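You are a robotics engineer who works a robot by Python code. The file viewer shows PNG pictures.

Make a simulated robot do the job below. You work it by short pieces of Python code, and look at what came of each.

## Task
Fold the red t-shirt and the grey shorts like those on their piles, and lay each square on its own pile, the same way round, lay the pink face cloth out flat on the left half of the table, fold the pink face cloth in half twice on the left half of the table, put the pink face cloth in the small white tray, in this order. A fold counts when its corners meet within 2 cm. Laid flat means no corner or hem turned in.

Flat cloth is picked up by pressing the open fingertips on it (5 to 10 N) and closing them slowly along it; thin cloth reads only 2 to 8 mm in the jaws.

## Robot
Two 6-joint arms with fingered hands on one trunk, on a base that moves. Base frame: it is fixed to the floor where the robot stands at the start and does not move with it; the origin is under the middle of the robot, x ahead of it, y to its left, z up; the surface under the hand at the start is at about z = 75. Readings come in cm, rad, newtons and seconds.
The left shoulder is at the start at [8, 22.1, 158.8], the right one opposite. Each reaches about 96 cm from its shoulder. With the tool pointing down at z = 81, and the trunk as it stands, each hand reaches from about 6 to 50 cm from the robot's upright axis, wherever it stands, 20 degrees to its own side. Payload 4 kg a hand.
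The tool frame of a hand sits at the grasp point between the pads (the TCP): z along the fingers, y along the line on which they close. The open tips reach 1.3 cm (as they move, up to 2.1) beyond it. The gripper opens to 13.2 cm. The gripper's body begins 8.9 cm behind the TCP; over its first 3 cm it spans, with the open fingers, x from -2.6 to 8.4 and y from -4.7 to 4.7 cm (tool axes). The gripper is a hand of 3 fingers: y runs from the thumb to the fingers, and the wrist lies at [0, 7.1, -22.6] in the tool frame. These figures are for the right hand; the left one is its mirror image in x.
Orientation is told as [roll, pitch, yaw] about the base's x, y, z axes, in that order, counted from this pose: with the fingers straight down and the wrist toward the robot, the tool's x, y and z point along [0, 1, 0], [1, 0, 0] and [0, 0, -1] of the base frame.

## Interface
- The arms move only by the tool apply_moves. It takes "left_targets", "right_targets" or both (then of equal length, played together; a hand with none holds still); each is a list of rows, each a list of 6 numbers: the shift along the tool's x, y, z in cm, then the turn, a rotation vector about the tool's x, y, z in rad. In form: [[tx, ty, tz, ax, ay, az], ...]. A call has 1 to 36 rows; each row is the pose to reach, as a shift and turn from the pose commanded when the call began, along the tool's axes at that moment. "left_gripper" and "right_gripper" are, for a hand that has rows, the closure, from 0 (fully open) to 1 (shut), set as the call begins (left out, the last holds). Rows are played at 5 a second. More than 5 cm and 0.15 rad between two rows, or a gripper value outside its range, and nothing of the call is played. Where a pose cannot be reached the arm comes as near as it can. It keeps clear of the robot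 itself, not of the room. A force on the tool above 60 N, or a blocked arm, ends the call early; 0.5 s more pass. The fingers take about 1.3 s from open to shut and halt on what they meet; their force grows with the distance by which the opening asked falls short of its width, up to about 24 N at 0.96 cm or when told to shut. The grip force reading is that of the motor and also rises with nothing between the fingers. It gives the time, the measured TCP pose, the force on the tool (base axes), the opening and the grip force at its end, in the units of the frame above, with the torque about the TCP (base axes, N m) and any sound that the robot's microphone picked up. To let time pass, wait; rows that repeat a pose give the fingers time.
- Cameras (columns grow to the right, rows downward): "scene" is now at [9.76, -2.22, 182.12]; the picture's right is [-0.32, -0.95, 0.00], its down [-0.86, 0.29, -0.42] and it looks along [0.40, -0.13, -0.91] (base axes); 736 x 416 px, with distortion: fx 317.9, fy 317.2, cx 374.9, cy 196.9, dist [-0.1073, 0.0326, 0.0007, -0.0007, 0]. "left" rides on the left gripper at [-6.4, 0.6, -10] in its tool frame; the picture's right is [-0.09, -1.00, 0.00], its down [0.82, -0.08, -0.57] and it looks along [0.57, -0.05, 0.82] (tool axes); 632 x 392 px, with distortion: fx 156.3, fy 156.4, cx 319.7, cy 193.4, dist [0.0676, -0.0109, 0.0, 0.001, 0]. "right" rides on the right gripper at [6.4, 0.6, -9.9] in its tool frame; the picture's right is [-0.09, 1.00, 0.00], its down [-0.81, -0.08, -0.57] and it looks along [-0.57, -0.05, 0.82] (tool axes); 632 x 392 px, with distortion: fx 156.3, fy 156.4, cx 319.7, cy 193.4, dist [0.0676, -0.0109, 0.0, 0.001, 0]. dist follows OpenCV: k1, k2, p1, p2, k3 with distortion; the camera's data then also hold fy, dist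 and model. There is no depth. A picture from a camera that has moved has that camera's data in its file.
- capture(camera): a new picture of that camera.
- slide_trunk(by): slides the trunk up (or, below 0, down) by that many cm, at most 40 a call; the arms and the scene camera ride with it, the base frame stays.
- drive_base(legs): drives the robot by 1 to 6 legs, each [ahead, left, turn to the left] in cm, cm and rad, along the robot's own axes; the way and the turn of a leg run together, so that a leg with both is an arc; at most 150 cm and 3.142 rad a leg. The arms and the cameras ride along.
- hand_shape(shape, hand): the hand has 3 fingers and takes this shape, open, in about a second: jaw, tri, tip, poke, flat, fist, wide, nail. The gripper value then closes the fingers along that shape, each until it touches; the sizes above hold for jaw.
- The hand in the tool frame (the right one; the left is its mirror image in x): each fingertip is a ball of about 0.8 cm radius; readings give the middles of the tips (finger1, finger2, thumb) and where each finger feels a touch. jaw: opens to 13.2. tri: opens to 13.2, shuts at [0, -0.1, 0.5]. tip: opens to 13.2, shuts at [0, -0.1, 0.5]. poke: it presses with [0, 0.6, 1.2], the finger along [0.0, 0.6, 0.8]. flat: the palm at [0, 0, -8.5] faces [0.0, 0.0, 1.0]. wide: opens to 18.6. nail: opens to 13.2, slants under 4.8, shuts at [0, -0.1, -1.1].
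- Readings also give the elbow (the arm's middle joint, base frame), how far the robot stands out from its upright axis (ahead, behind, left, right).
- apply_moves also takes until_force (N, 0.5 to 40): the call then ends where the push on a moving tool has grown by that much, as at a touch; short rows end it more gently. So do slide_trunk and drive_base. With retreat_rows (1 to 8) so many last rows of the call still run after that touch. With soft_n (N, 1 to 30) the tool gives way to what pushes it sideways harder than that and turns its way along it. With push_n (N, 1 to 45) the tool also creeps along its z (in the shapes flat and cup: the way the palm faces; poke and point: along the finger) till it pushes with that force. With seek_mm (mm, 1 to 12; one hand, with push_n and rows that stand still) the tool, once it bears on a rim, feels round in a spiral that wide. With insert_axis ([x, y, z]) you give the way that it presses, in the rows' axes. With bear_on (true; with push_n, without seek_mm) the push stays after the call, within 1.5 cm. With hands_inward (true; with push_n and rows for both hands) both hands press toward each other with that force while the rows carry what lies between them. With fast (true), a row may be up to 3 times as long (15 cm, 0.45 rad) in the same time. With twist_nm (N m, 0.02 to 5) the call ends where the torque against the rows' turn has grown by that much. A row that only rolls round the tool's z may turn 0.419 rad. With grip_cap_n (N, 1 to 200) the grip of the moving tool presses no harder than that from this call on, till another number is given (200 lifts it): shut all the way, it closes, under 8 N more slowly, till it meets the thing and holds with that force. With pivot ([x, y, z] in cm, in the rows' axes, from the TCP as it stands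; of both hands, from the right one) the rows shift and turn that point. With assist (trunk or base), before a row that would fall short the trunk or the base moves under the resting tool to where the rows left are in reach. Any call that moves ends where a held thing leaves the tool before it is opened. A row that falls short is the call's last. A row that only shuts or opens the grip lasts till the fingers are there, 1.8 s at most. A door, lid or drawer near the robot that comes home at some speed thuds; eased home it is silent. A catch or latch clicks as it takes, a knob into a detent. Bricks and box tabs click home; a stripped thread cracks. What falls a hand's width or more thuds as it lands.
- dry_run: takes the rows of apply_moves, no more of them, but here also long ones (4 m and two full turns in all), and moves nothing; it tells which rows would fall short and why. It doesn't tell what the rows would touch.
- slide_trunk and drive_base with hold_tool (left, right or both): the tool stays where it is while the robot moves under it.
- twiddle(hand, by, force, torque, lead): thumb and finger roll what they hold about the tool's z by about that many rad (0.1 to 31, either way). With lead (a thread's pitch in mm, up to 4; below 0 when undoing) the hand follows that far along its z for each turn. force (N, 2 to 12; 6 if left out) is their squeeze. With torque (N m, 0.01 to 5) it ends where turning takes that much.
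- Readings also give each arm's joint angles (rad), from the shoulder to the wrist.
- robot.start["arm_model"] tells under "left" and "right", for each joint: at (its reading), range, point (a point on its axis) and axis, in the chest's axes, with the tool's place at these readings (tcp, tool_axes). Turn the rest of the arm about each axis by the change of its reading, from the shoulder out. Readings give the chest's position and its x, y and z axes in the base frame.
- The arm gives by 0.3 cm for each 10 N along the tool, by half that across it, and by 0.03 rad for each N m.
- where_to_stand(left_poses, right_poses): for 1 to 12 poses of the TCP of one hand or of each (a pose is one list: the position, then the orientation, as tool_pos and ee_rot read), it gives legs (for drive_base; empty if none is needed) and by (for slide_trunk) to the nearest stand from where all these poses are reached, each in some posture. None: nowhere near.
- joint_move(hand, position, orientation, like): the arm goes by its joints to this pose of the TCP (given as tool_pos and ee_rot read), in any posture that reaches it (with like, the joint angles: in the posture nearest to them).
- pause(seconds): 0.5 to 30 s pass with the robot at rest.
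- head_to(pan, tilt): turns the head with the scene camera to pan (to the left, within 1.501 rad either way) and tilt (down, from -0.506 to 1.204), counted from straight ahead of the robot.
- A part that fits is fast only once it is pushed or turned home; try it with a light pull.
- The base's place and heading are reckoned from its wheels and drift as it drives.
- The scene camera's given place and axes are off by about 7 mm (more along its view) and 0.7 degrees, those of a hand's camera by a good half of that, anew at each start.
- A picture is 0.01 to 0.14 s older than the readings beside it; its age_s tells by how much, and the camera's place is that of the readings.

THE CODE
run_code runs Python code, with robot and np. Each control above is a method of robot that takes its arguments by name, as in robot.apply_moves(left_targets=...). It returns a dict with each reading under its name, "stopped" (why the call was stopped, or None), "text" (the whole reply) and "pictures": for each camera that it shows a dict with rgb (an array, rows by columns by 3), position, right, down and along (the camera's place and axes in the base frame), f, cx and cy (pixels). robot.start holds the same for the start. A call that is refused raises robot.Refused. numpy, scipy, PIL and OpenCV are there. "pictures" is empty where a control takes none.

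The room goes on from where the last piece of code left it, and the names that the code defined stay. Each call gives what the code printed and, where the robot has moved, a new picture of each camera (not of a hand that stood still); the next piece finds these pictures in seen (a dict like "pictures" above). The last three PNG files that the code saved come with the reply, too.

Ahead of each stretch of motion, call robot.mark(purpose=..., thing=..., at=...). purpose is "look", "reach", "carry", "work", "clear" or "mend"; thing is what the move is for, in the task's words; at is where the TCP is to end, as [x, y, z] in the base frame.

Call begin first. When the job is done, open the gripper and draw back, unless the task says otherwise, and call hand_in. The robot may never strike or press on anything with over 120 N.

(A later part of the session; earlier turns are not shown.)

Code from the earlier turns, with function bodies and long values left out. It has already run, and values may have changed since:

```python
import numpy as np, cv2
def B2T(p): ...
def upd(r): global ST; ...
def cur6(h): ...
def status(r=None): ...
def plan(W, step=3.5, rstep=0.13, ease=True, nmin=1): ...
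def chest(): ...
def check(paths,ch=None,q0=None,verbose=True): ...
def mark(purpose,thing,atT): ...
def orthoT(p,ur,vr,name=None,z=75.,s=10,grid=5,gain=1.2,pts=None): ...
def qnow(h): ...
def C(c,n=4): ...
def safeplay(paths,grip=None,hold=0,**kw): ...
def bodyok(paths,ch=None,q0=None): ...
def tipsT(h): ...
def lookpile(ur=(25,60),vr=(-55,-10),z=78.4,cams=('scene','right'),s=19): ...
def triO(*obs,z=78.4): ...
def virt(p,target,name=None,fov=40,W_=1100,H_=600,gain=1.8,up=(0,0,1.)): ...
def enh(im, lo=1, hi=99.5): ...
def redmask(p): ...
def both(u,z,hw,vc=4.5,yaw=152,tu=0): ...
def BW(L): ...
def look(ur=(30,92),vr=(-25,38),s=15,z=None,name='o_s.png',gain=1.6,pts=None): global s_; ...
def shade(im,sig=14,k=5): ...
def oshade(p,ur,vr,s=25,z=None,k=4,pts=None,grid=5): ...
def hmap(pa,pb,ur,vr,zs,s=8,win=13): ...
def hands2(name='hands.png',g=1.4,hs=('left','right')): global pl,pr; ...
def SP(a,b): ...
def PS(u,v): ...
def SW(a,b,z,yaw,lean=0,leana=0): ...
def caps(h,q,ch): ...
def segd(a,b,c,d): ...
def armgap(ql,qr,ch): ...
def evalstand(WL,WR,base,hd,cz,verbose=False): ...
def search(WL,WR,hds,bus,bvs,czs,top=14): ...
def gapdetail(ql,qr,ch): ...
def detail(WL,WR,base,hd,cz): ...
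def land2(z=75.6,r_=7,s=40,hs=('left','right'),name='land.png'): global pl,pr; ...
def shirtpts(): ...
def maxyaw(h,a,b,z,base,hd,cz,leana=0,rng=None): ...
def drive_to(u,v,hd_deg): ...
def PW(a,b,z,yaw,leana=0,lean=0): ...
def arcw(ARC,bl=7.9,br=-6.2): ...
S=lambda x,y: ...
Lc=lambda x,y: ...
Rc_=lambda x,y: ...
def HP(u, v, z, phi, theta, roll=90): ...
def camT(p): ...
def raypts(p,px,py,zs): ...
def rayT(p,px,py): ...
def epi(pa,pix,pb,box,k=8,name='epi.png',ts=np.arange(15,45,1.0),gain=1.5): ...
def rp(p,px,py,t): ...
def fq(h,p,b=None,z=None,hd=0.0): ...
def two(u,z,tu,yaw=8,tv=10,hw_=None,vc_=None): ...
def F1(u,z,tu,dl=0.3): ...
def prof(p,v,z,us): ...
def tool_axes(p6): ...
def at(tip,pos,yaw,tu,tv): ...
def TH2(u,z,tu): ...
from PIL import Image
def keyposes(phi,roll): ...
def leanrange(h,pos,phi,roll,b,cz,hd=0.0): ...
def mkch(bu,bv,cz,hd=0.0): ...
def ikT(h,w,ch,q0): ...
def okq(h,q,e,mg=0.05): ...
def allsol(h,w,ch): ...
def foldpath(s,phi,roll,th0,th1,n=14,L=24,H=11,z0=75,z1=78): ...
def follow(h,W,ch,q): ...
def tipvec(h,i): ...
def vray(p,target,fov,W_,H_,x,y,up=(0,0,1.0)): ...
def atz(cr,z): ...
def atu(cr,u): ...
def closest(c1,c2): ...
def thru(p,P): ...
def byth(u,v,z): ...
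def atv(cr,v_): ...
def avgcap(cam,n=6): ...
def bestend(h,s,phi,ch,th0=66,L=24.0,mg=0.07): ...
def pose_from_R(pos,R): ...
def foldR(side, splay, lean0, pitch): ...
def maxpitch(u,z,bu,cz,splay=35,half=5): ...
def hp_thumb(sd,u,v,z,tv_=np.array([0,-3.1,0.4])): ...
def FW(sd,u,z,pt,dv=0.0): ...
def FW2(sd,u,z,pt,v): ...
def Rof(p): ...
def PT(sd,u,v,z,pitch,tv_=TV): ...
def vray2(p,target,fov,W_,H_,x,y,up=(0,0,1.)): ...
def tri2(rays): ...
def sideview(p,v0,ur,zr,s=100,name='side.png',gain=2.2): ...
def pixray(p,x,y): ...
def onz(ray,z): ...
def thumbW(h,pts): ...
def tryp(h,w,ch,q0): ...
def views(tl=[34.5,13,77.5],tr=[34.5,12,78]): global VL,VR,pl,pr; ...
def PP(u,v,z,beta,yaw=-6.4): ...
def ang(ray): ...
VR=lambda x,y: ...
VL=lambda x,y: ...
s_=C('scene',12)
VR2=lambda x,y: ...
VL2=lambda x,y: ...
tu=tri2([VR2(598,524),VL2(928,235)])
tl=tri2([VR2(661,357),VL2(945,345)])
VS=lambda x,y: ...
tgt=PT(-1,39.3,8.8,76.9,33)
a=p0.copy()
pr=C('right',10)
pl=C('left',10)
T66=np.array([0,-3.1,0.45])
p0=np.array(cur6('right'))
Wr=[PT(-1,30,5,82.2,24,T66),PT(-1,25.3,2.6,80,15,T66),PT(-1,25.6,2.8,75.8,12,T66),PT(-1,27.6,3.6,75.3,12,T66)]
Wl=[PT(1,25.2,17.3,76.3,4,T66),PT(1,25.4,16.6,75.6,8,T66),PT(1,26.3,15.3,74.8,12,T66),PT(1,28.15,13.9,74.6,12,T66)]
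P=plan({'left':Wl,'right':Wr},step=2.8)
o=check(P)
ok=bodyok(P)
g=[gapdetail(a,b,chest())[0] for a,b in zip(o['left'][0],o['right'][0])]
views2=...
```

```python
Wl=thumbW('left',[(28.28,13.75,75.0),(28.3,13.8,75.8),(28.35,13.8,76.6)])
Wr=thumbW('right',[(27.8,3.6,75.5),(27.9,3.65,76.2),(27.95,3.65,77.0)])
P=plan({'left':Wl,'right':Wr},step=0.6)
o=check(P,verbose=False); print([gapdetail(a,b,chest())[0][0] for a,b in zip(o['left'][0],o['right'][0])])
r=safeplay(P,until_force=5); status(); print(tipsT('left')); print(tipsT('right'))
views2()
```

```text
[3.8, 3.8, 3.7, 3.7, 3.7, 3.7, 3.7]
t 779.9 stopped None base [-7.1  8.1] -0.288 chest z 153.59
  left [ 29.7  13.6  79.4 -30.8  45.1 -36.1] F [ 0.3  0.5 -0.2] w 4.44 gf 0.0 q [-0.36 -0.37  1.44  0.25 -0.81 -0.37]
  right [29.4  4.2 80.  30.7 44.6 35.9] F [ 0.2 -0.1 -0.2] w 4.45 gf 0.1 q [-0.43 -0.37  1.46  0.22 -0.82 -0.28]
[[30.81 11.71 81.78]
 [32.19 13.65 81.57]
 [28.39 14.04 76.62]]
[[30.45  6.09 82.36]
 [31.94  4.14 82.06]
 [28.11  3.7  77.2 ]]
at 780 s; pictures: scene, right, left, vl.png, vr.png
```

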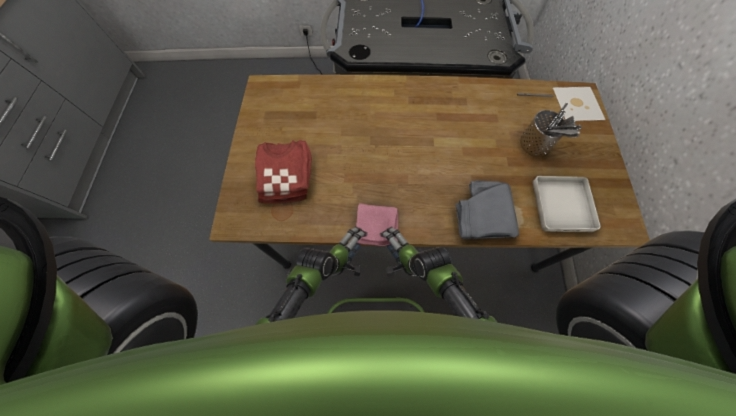

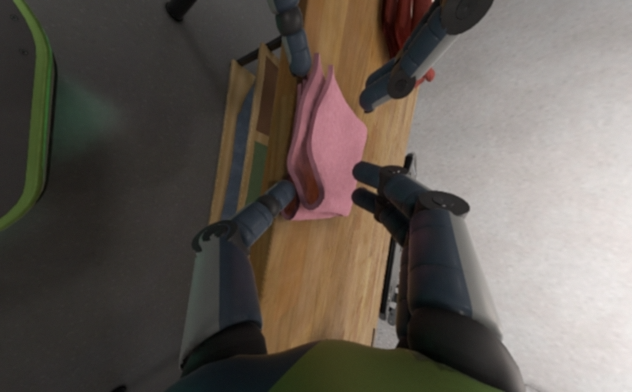

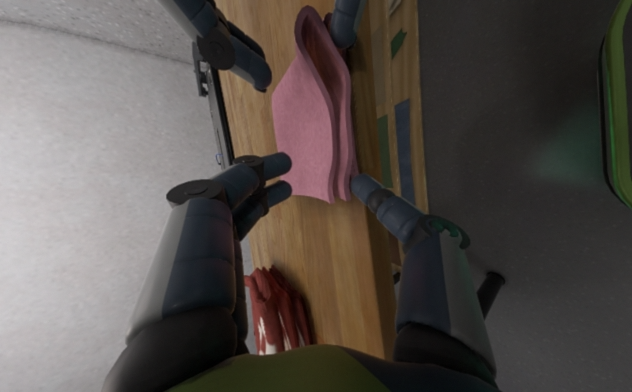

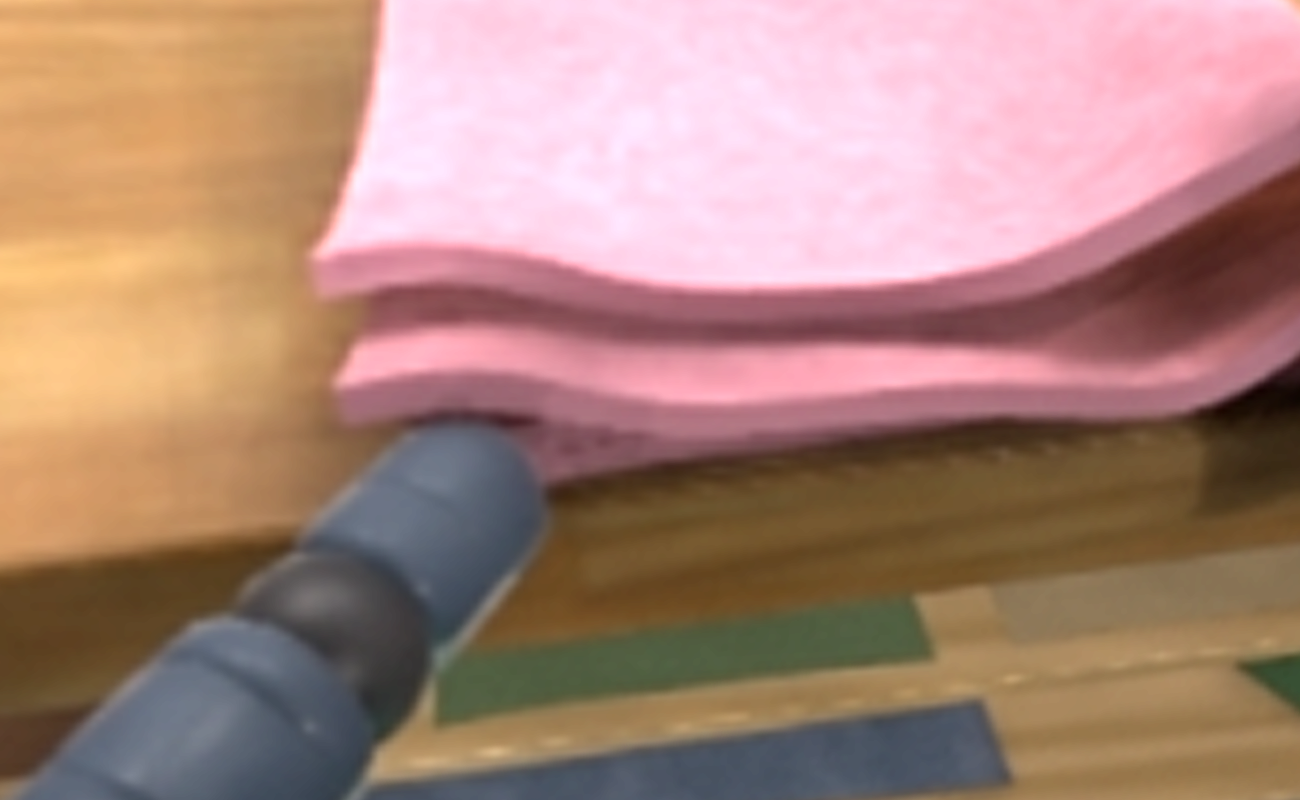

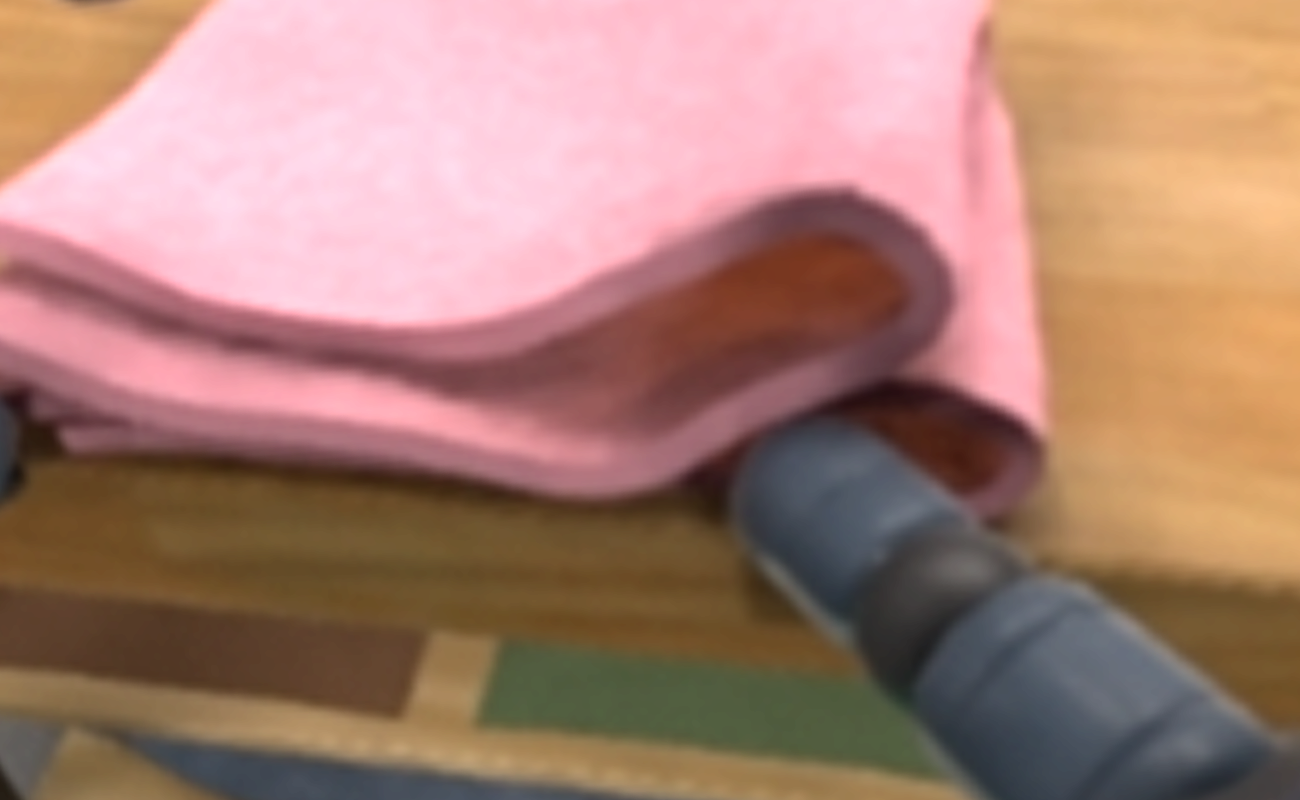

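```python
Wl=thumbW('left',[(28.45,14.0,77.0),(28.55,14.0,77.6)])
Wr=thumbW('right',[(27.7,3.6,77.45),(27.7,3.6,78.1)])
r=safeplay(plan({'left':Wl,'right':Wr},step=0.4)); status(); print(tipsT('left')); print(tipsT('right'))
views2(29.5,77.5)
```

```text
t 781.4 stopped None base [-7.1  8.1] -0.288 chest z 153.58
  left [ 29.9  13.4  80.5 -30.6  45.  -35.8] F [-0.2 -0.7  0.2] w 4.44 gf 0.0 q [-0.36 -0.38  1.48  0.24 -0.84 -0.35]
  right [28.8  4.  80.8 30.7 44.6 35.9] F [ 0.6 -0.1  0. ] w 4.45 gf 0.0 q [-0.44 -0.4   1.51  0.22 -0.84 -0.27]
[[31.02 11.55 82.83]
 [32.39 13.49 82.62]
 [28.58 13.89 77.68]]
[[29.87  5.9  83.22]
 [31.36  3.95 82.92]
 [27.53  3.51 78.06]]
at 781 s; pictures: scene, right, left, vl.png, vr.png
```

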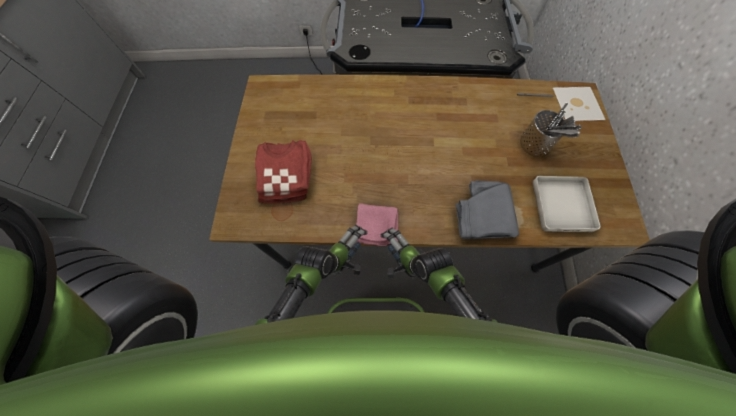

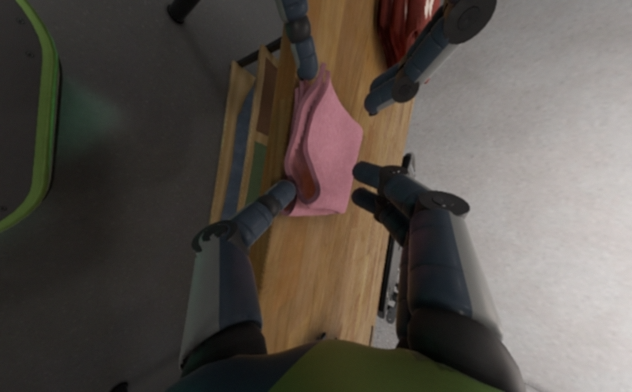

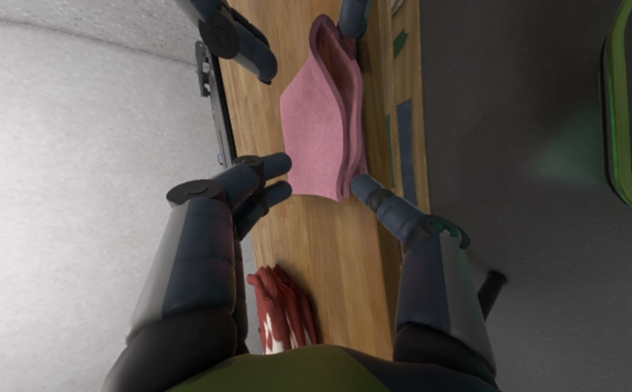

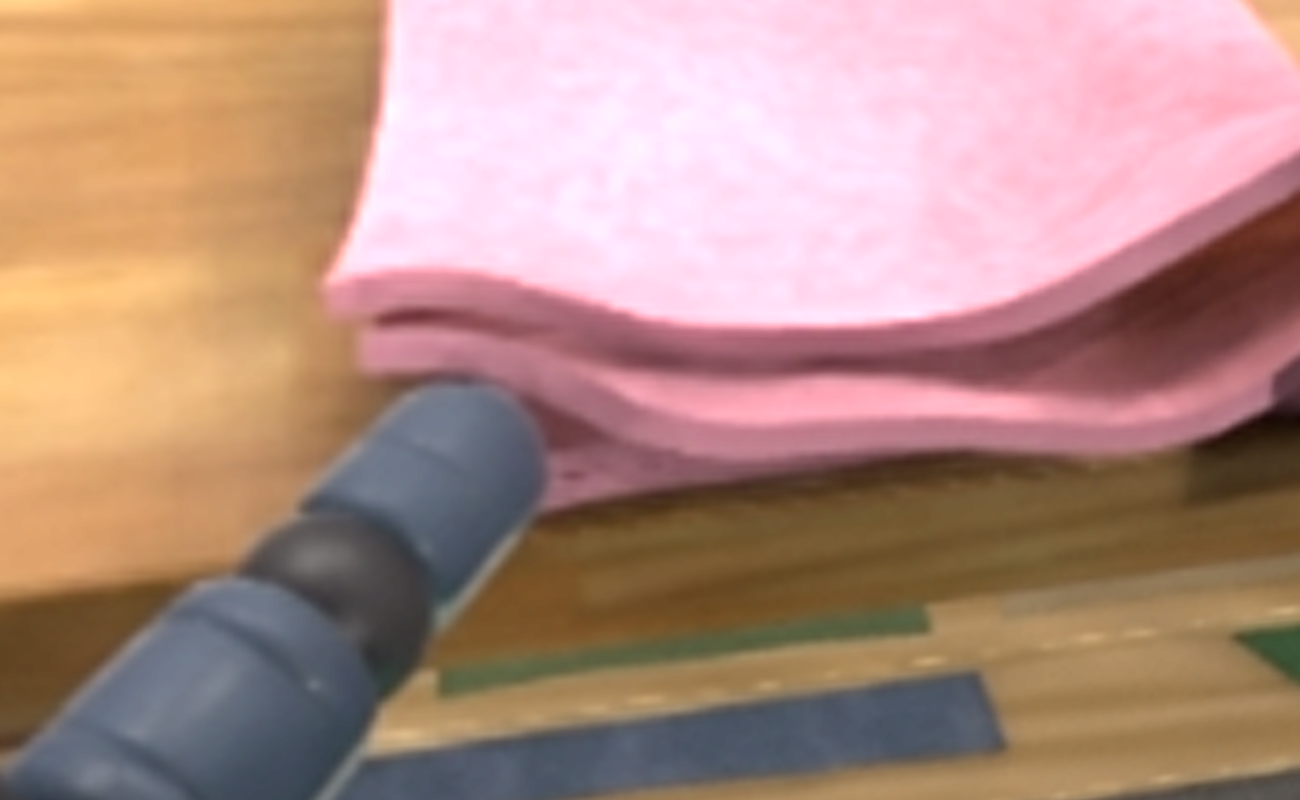

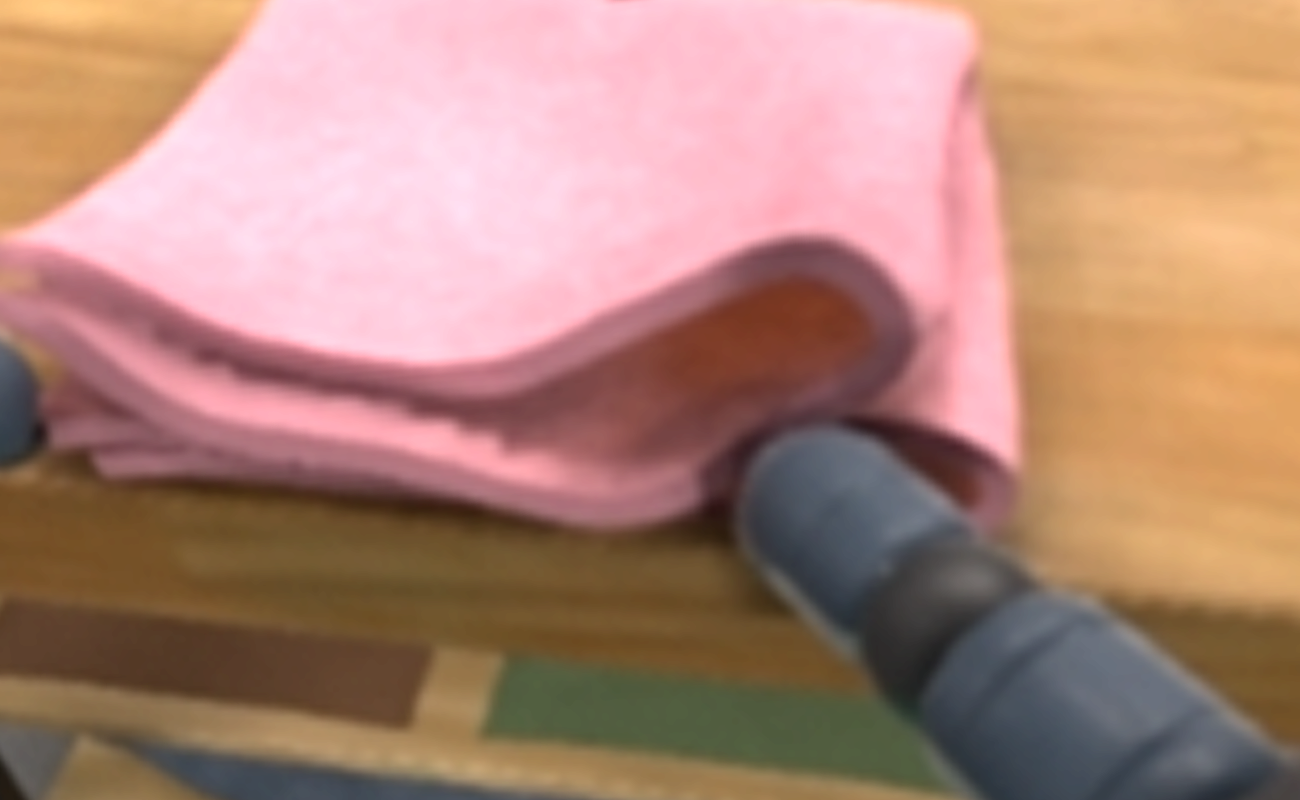

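```python
virt(pl,[29,4,78],'vl2.png',fov=30,W_=1100,H_=800,gain=2.6)
virt(pr,[29,3.5,78],'vr2.png',fov=30,W_=1100,H_=800,gain=2.6)
virt(pr,[29.5,13.5,78],'vr3.png',fov=26,W_=1100,H_=800,gain=2.2)
```

```text
at 781 s; pictures: vl2.png, vr2.png, vr3.png
```

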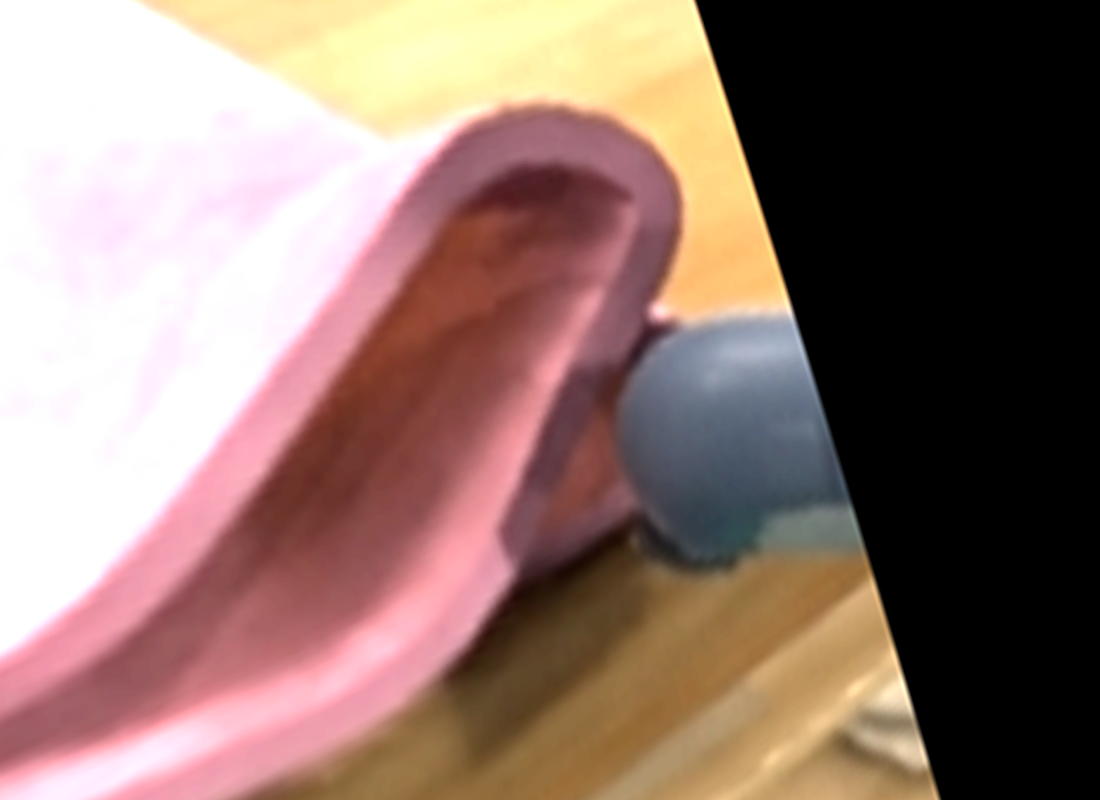

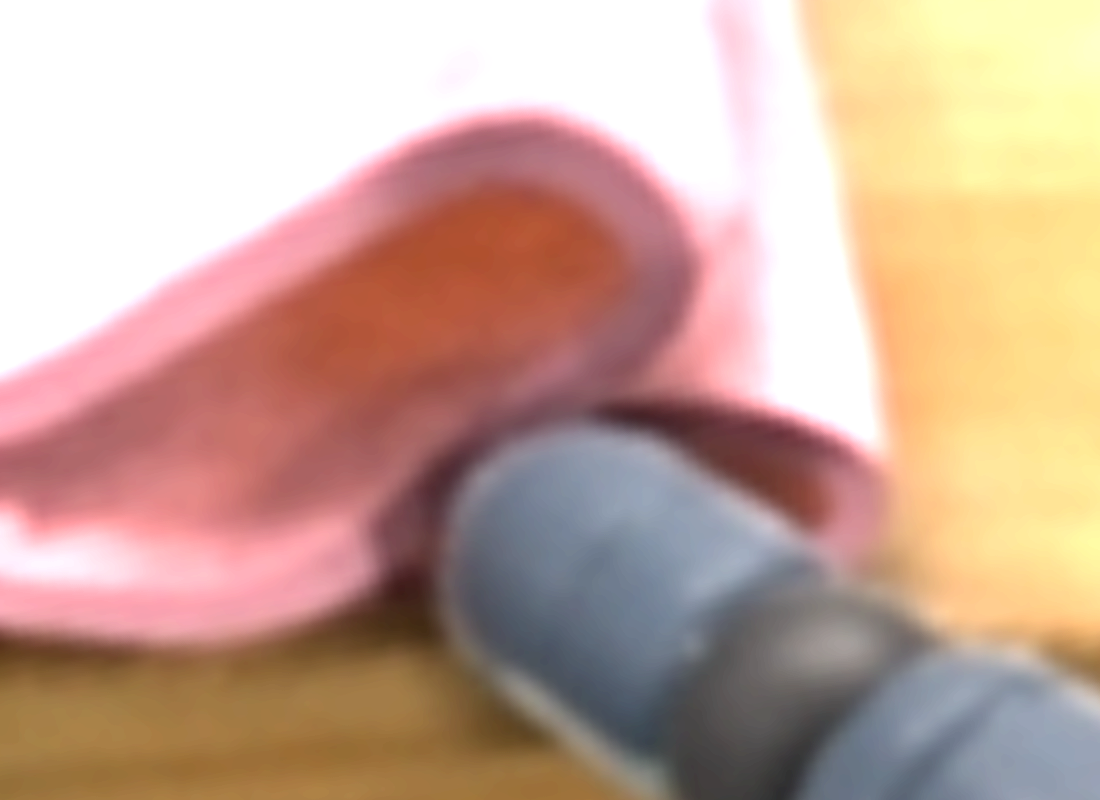

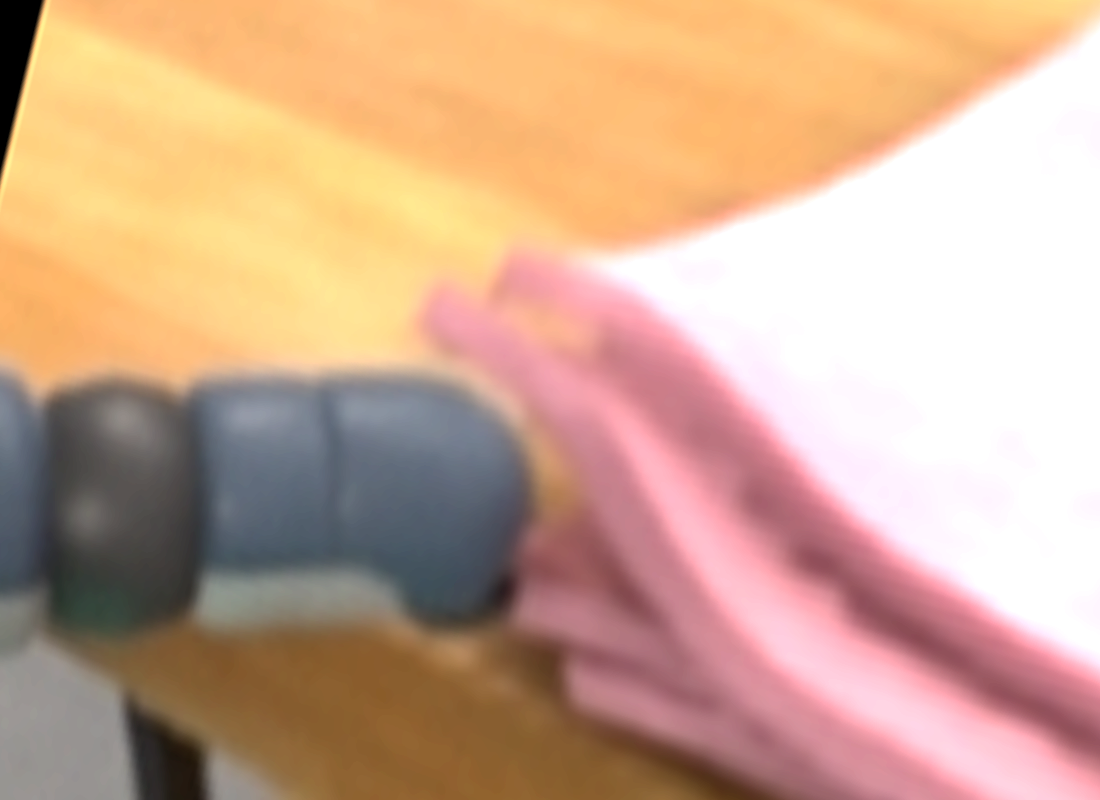

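```python
Wl=thumbW('left',[(28.9,13.85,77.55),(29.3,13.8,77.45),(29.7,13.75,77.4)])
Wr=thumbW('right',[(27.6,3.6,76.4),(28.1,3.7,76.2),(28.3,3.7,76.8)])
P=plan({'left':Wl,'right':Wr},step=0.5)
o=check(P,verbose=False); print([gapdetail(a,b,chest())[0][0] for a,b in zip(o['left'][0],o['right'][0])])
r=safeplay(P); status(); print(tipsT('left')); print(tipsT('right'))
views2(29.5,77.5)
a=virt(pl,[29,4,78],None,fov=30,W_=700,H_=600,gain=2.4); b=virt(pr,[30,13.5,78],None,fov=26,W_=700,H_=600,gain=2.0)
Image.fromarray(np.hstack([b,a])).save('cross.png')
```

```text
[3.9, 3.9, 3.9, 3.9, 3.9, 3.8, 3.7, 3.6, 3.6]
t 783.5 stopped None base [-7.1  8.1] -0.288 chest z 153.58
  left [ 30.9  13.3  80.2 -30.7  45.  -36. ] F [ 0.4  0.6 -0.2] w 4.44 gf 0.0 q [-0.35 -0.35  1.45  0.24 -0.85 -0.37]
  right [29.6  4.3 79.6 30.7 44.6 35.9] F [-0.6 -0.4 -0.4] w 4.45 gf 0.1 q [-0.43 -0.36  1.44  0.22 -0.82 -0.28]
[[32.06 11.44 82.54]
 [33.44 13.38 82.32]
 [29.62 13.77 77.38]]
[[30.68  6.17 81.99]
 [32.17  4.23 81.69]
 [28.33  3.78 76.83]]
at 783 s; pictures: scene, right, left, vl.png, vr.png, cross.png
```

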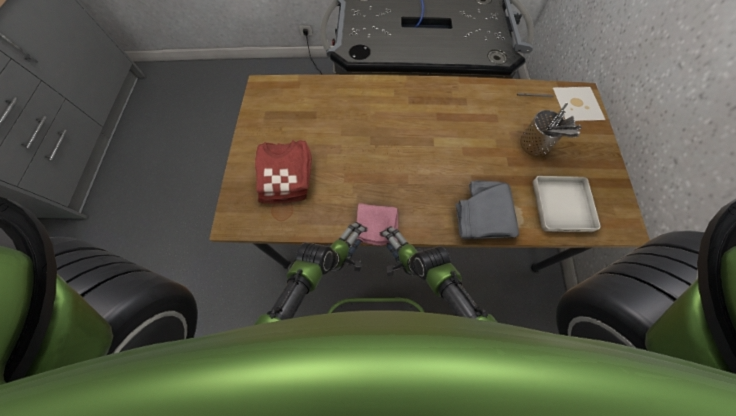

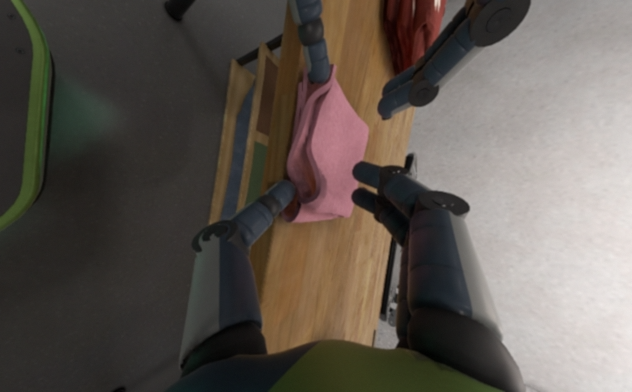

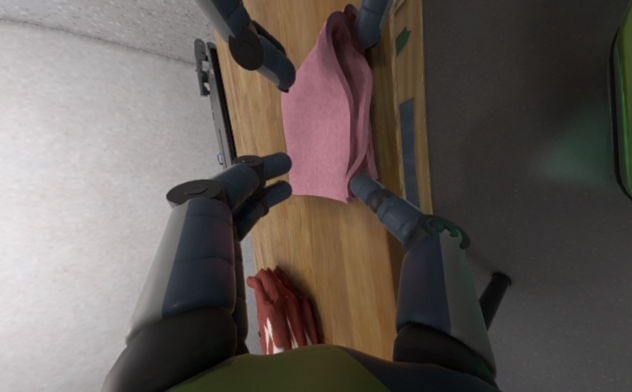

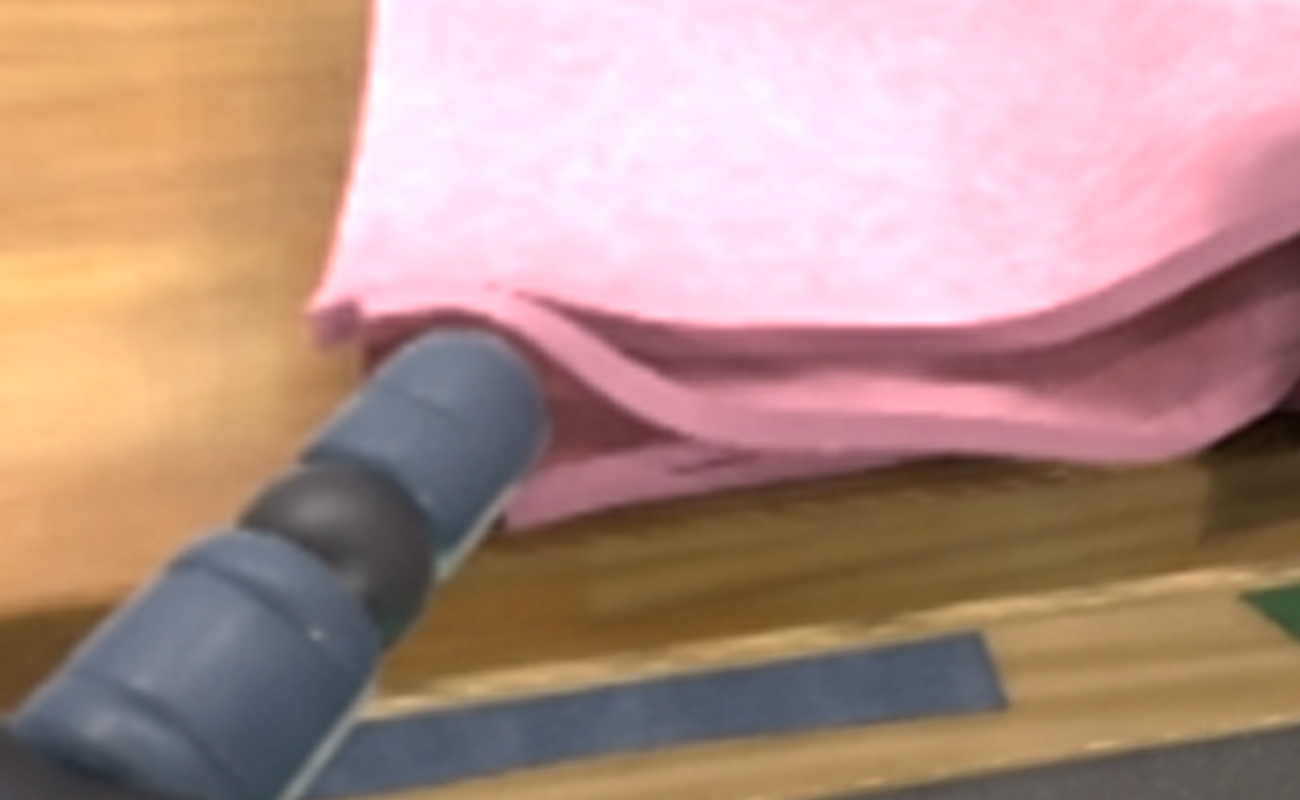

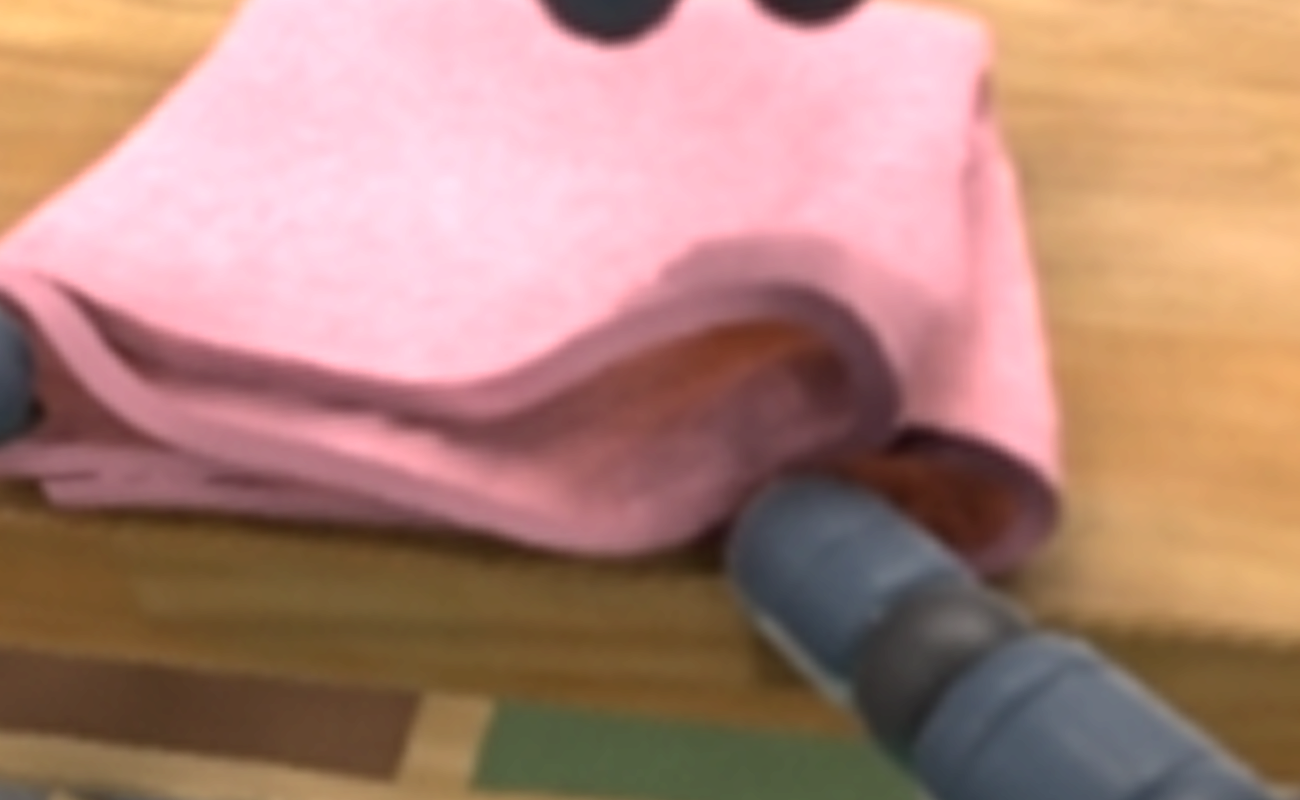

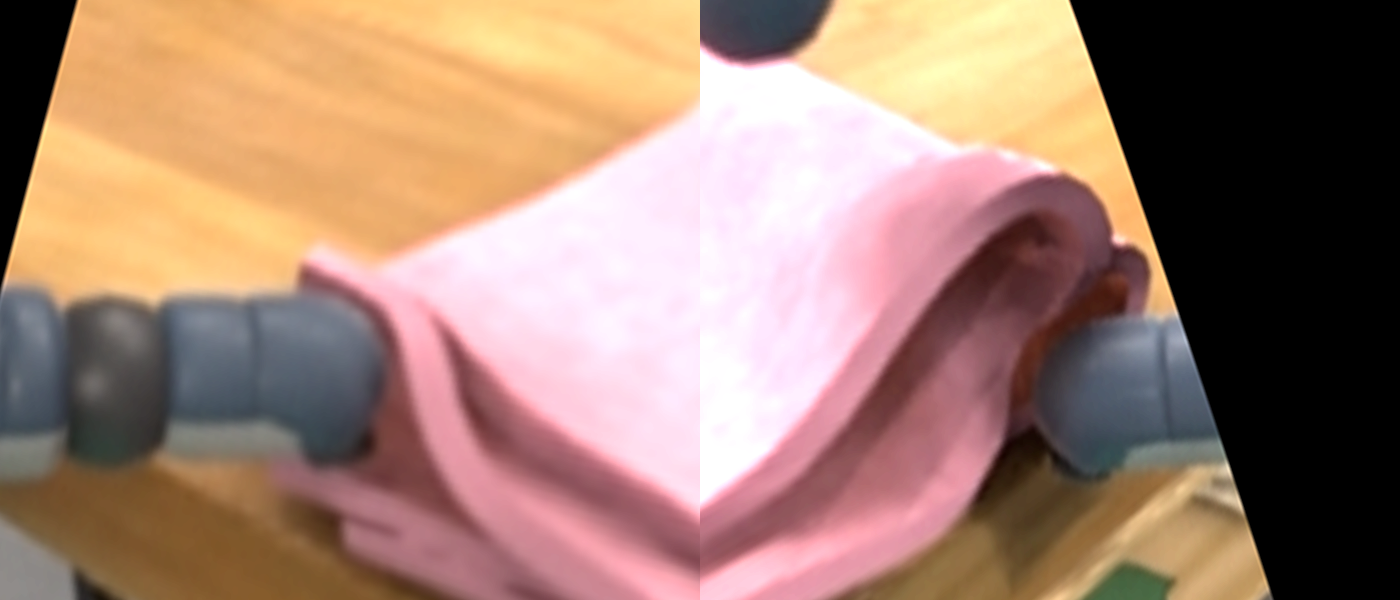

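```python
Wl=thumbW('left',[(30.2,13.75,77.35)])
Wr=thumbW('right',[(28.35,3.75,77.9)])
P=plan({'left':Wl,'right':Wr},step=0.4)
r=safeplay(P); status(); print(tipsT('left')); print(tipsT('right'))
def cross(ul=30,ur=29,z=78):
    a=virt(pl,[ur,4,z],None,fov=30,W_=700,H_=600,gain=2.4); b=virt(pr,[ul,13.5,z],None,fov=26,W_=700,H_=600,gain=2.0)
    Image.fromarray(np.hstack([b,a])).save('cross.png')
views2(29.5,77.5); cross()
```

```text
t 784.7 stopped None base [-7.1  8.1] -0.288 chest z 153.58
  left [ 31.4  13.3  80.  -30.7  45.  -36. ] F [ 0.5 -0.3  0.2] w 4.44 gf 0.0 q [-0.34 -0.34  1.44  0.25 -0.85 -0.38]
  right [29.6  4.4 80.6 30.7 44.6 35.9] F [0.6 0.5 0.4] w 4.45 gf 0.1 q [-0.43 -0.37  1.48  0.22 -0.84 -0.27]
[[32.58 11.44 82.43]
 [33.96 13.38 82.21]
 [30.14 13.77 77.27]]
[[30.7   6.22 82.97]
 [32.2   4.28 82.67]
 [28.36  3.83 77.81]]
at 785 s; pictures: scene, right, left, vl.png, vr.png, cross.png
```

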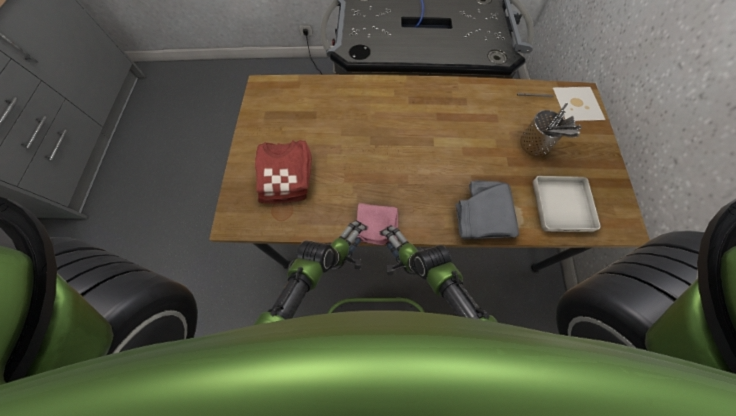

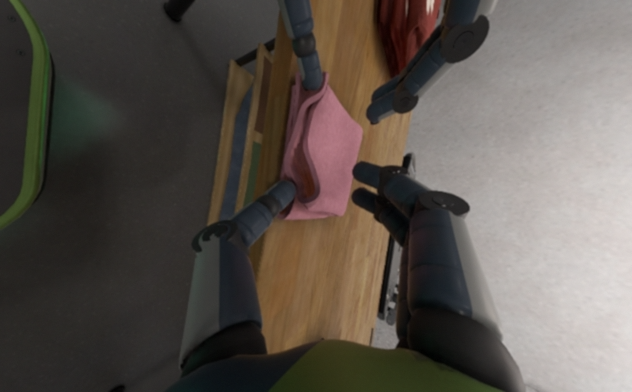

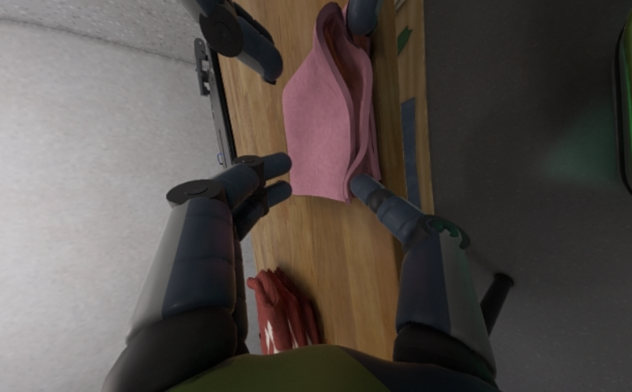

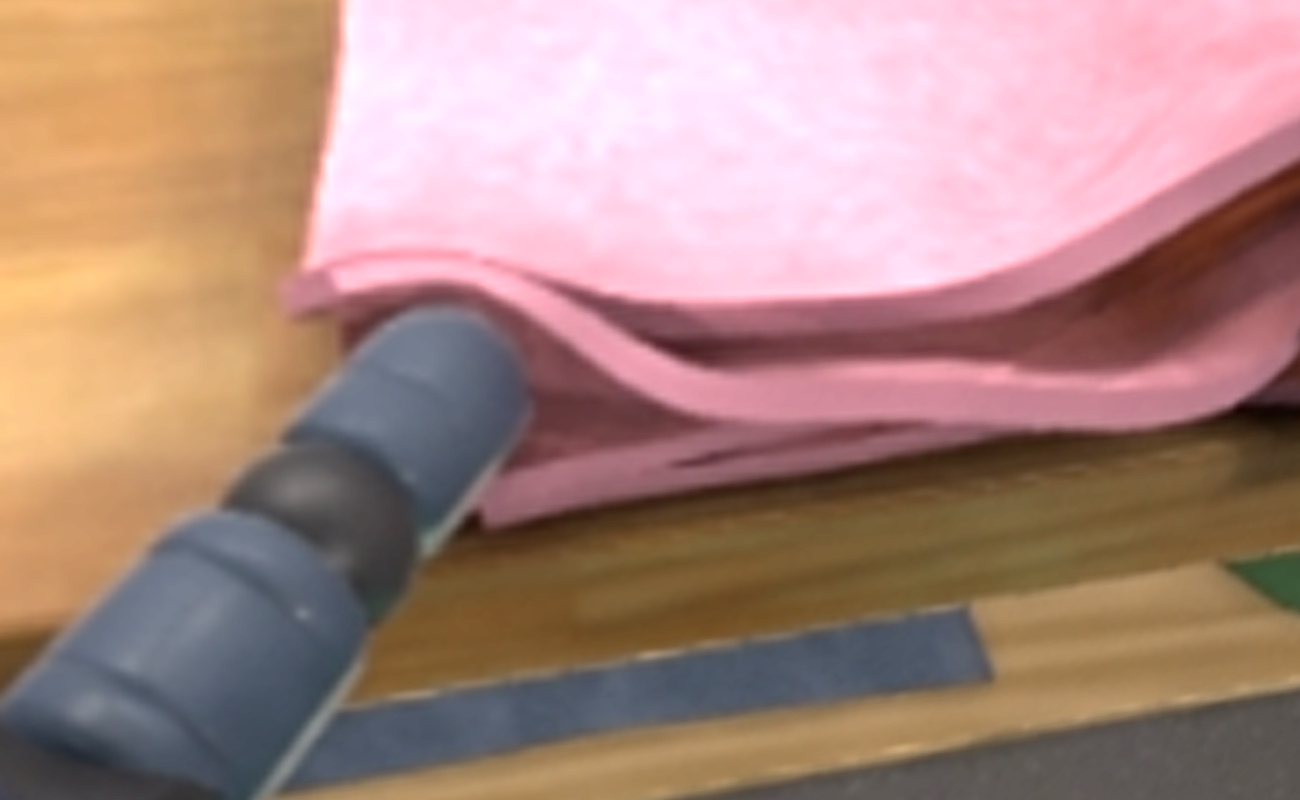

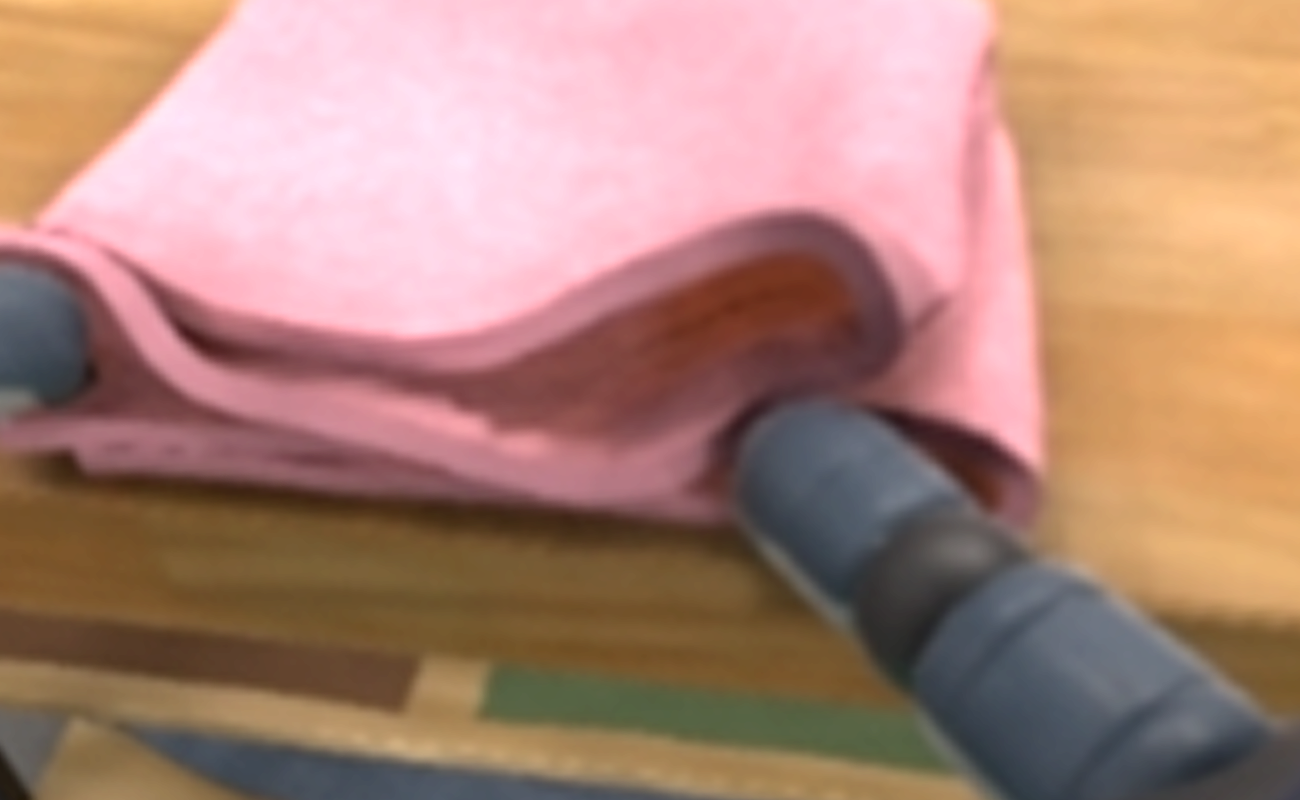

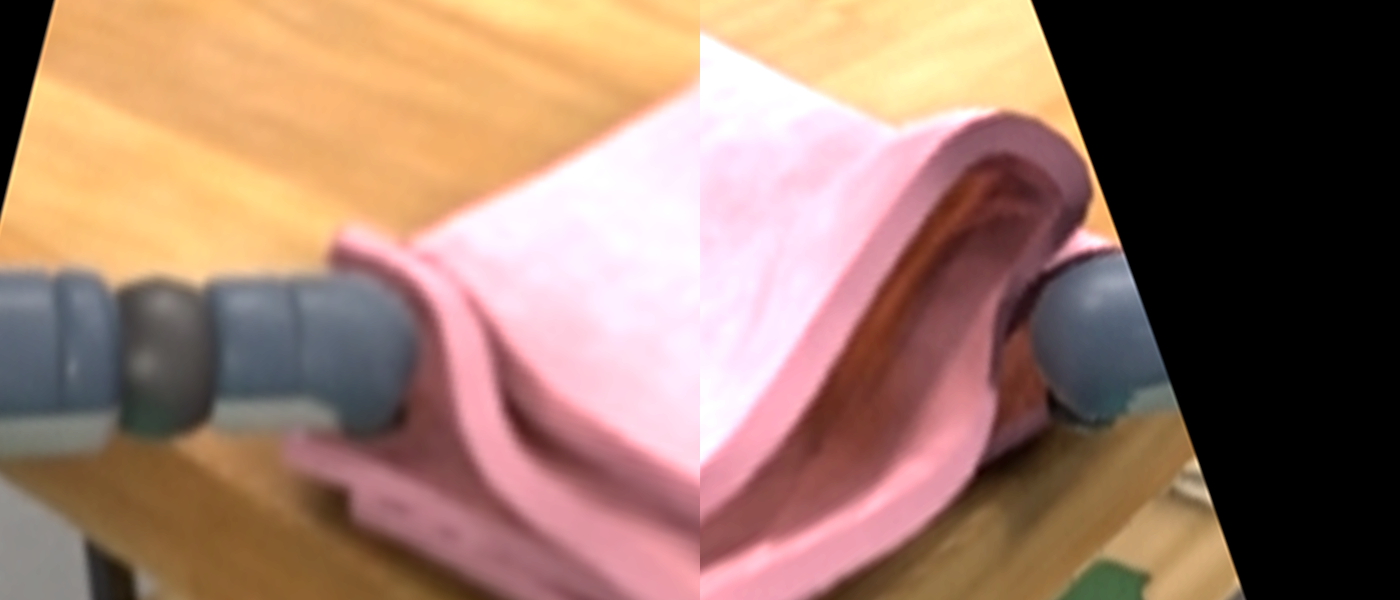

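```python
tl=tipsT('left')[2]; p=np.array(cur6('left')); tv_l=(tl-p[:3])@Rof(p)
Wl=[PT(1,tl[0]+0.45,tl[1]+0.1,tl[2]+0.05,33,tv_l)]
P=plan({'left':Wl},step=0.6,rstep=0.09)
o=check(P); print(bodyok(P),[gapdetail(a,qnow('right'),chest())[0][0] for a in o['left'][0]])
r=safeplay(P); print(tipsT('left'))
rows=[[0,-0.4*i,0.03*i,0,0,0] for i in (1,2)]
r=upd(robot.apply_moves(left_targets=rows,right_targets=rows,left_gripper=0.78,right_gripper=0.78,grip_cap_n=7.5))
status(); print(tipsT('left')); print(tipsT('right'))
views2(30,77.8); cross(31,29.5,78.3)
```

```text
chk left n 6 err 0.01 margin [1.53 0.83 1.11 2.56 0.66 2.61] maxdq [0.03 0.04 0.02 0.02 0.11 0.01] |q5|min 0.85 elbow zmin 116 qend [-0.24 -0.17  1.38  0.31 -1.34 -0.38]
True [3.6, 3.5, 3.8, 4.3, 4.9, 5.1, 5.2]
[[34.82 11.66 81.2 ]
 [36.03 13.6  80.49]
 [30.67 13.99 77.29]]
t 787.4 stopped None base [-7.1  8.1] -0.288 chest z 153.58
  left [ 32.2  13.6  79.  -23.7  26.1 -33.3] F [ 0.4 -0.3  0.2] w 3.11 gf 4.2 q [-0.23 -0.17  1.36  0.31 -1.32 -0.4 ]
  right [29.3  4.1 79.9 30.6 44.8 35.9] F [ 0.8 -0.5 -0.2] w 2.99 gf 0.0 q [-0.44 -0.37  1.46  0.22 -0.82 -0.28]
[[33.61 11.87 80.24]
 [34.64 13.81 79.52]
 [30.59 14.01 77.35]]
[[30.06  5.89 81.56]
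 [31.47  4.03 81.43]
 [28.41  3.78 77.78]]
at 787 s; pictures: scene, right, left, vl.png, vr.png, cross.png
```

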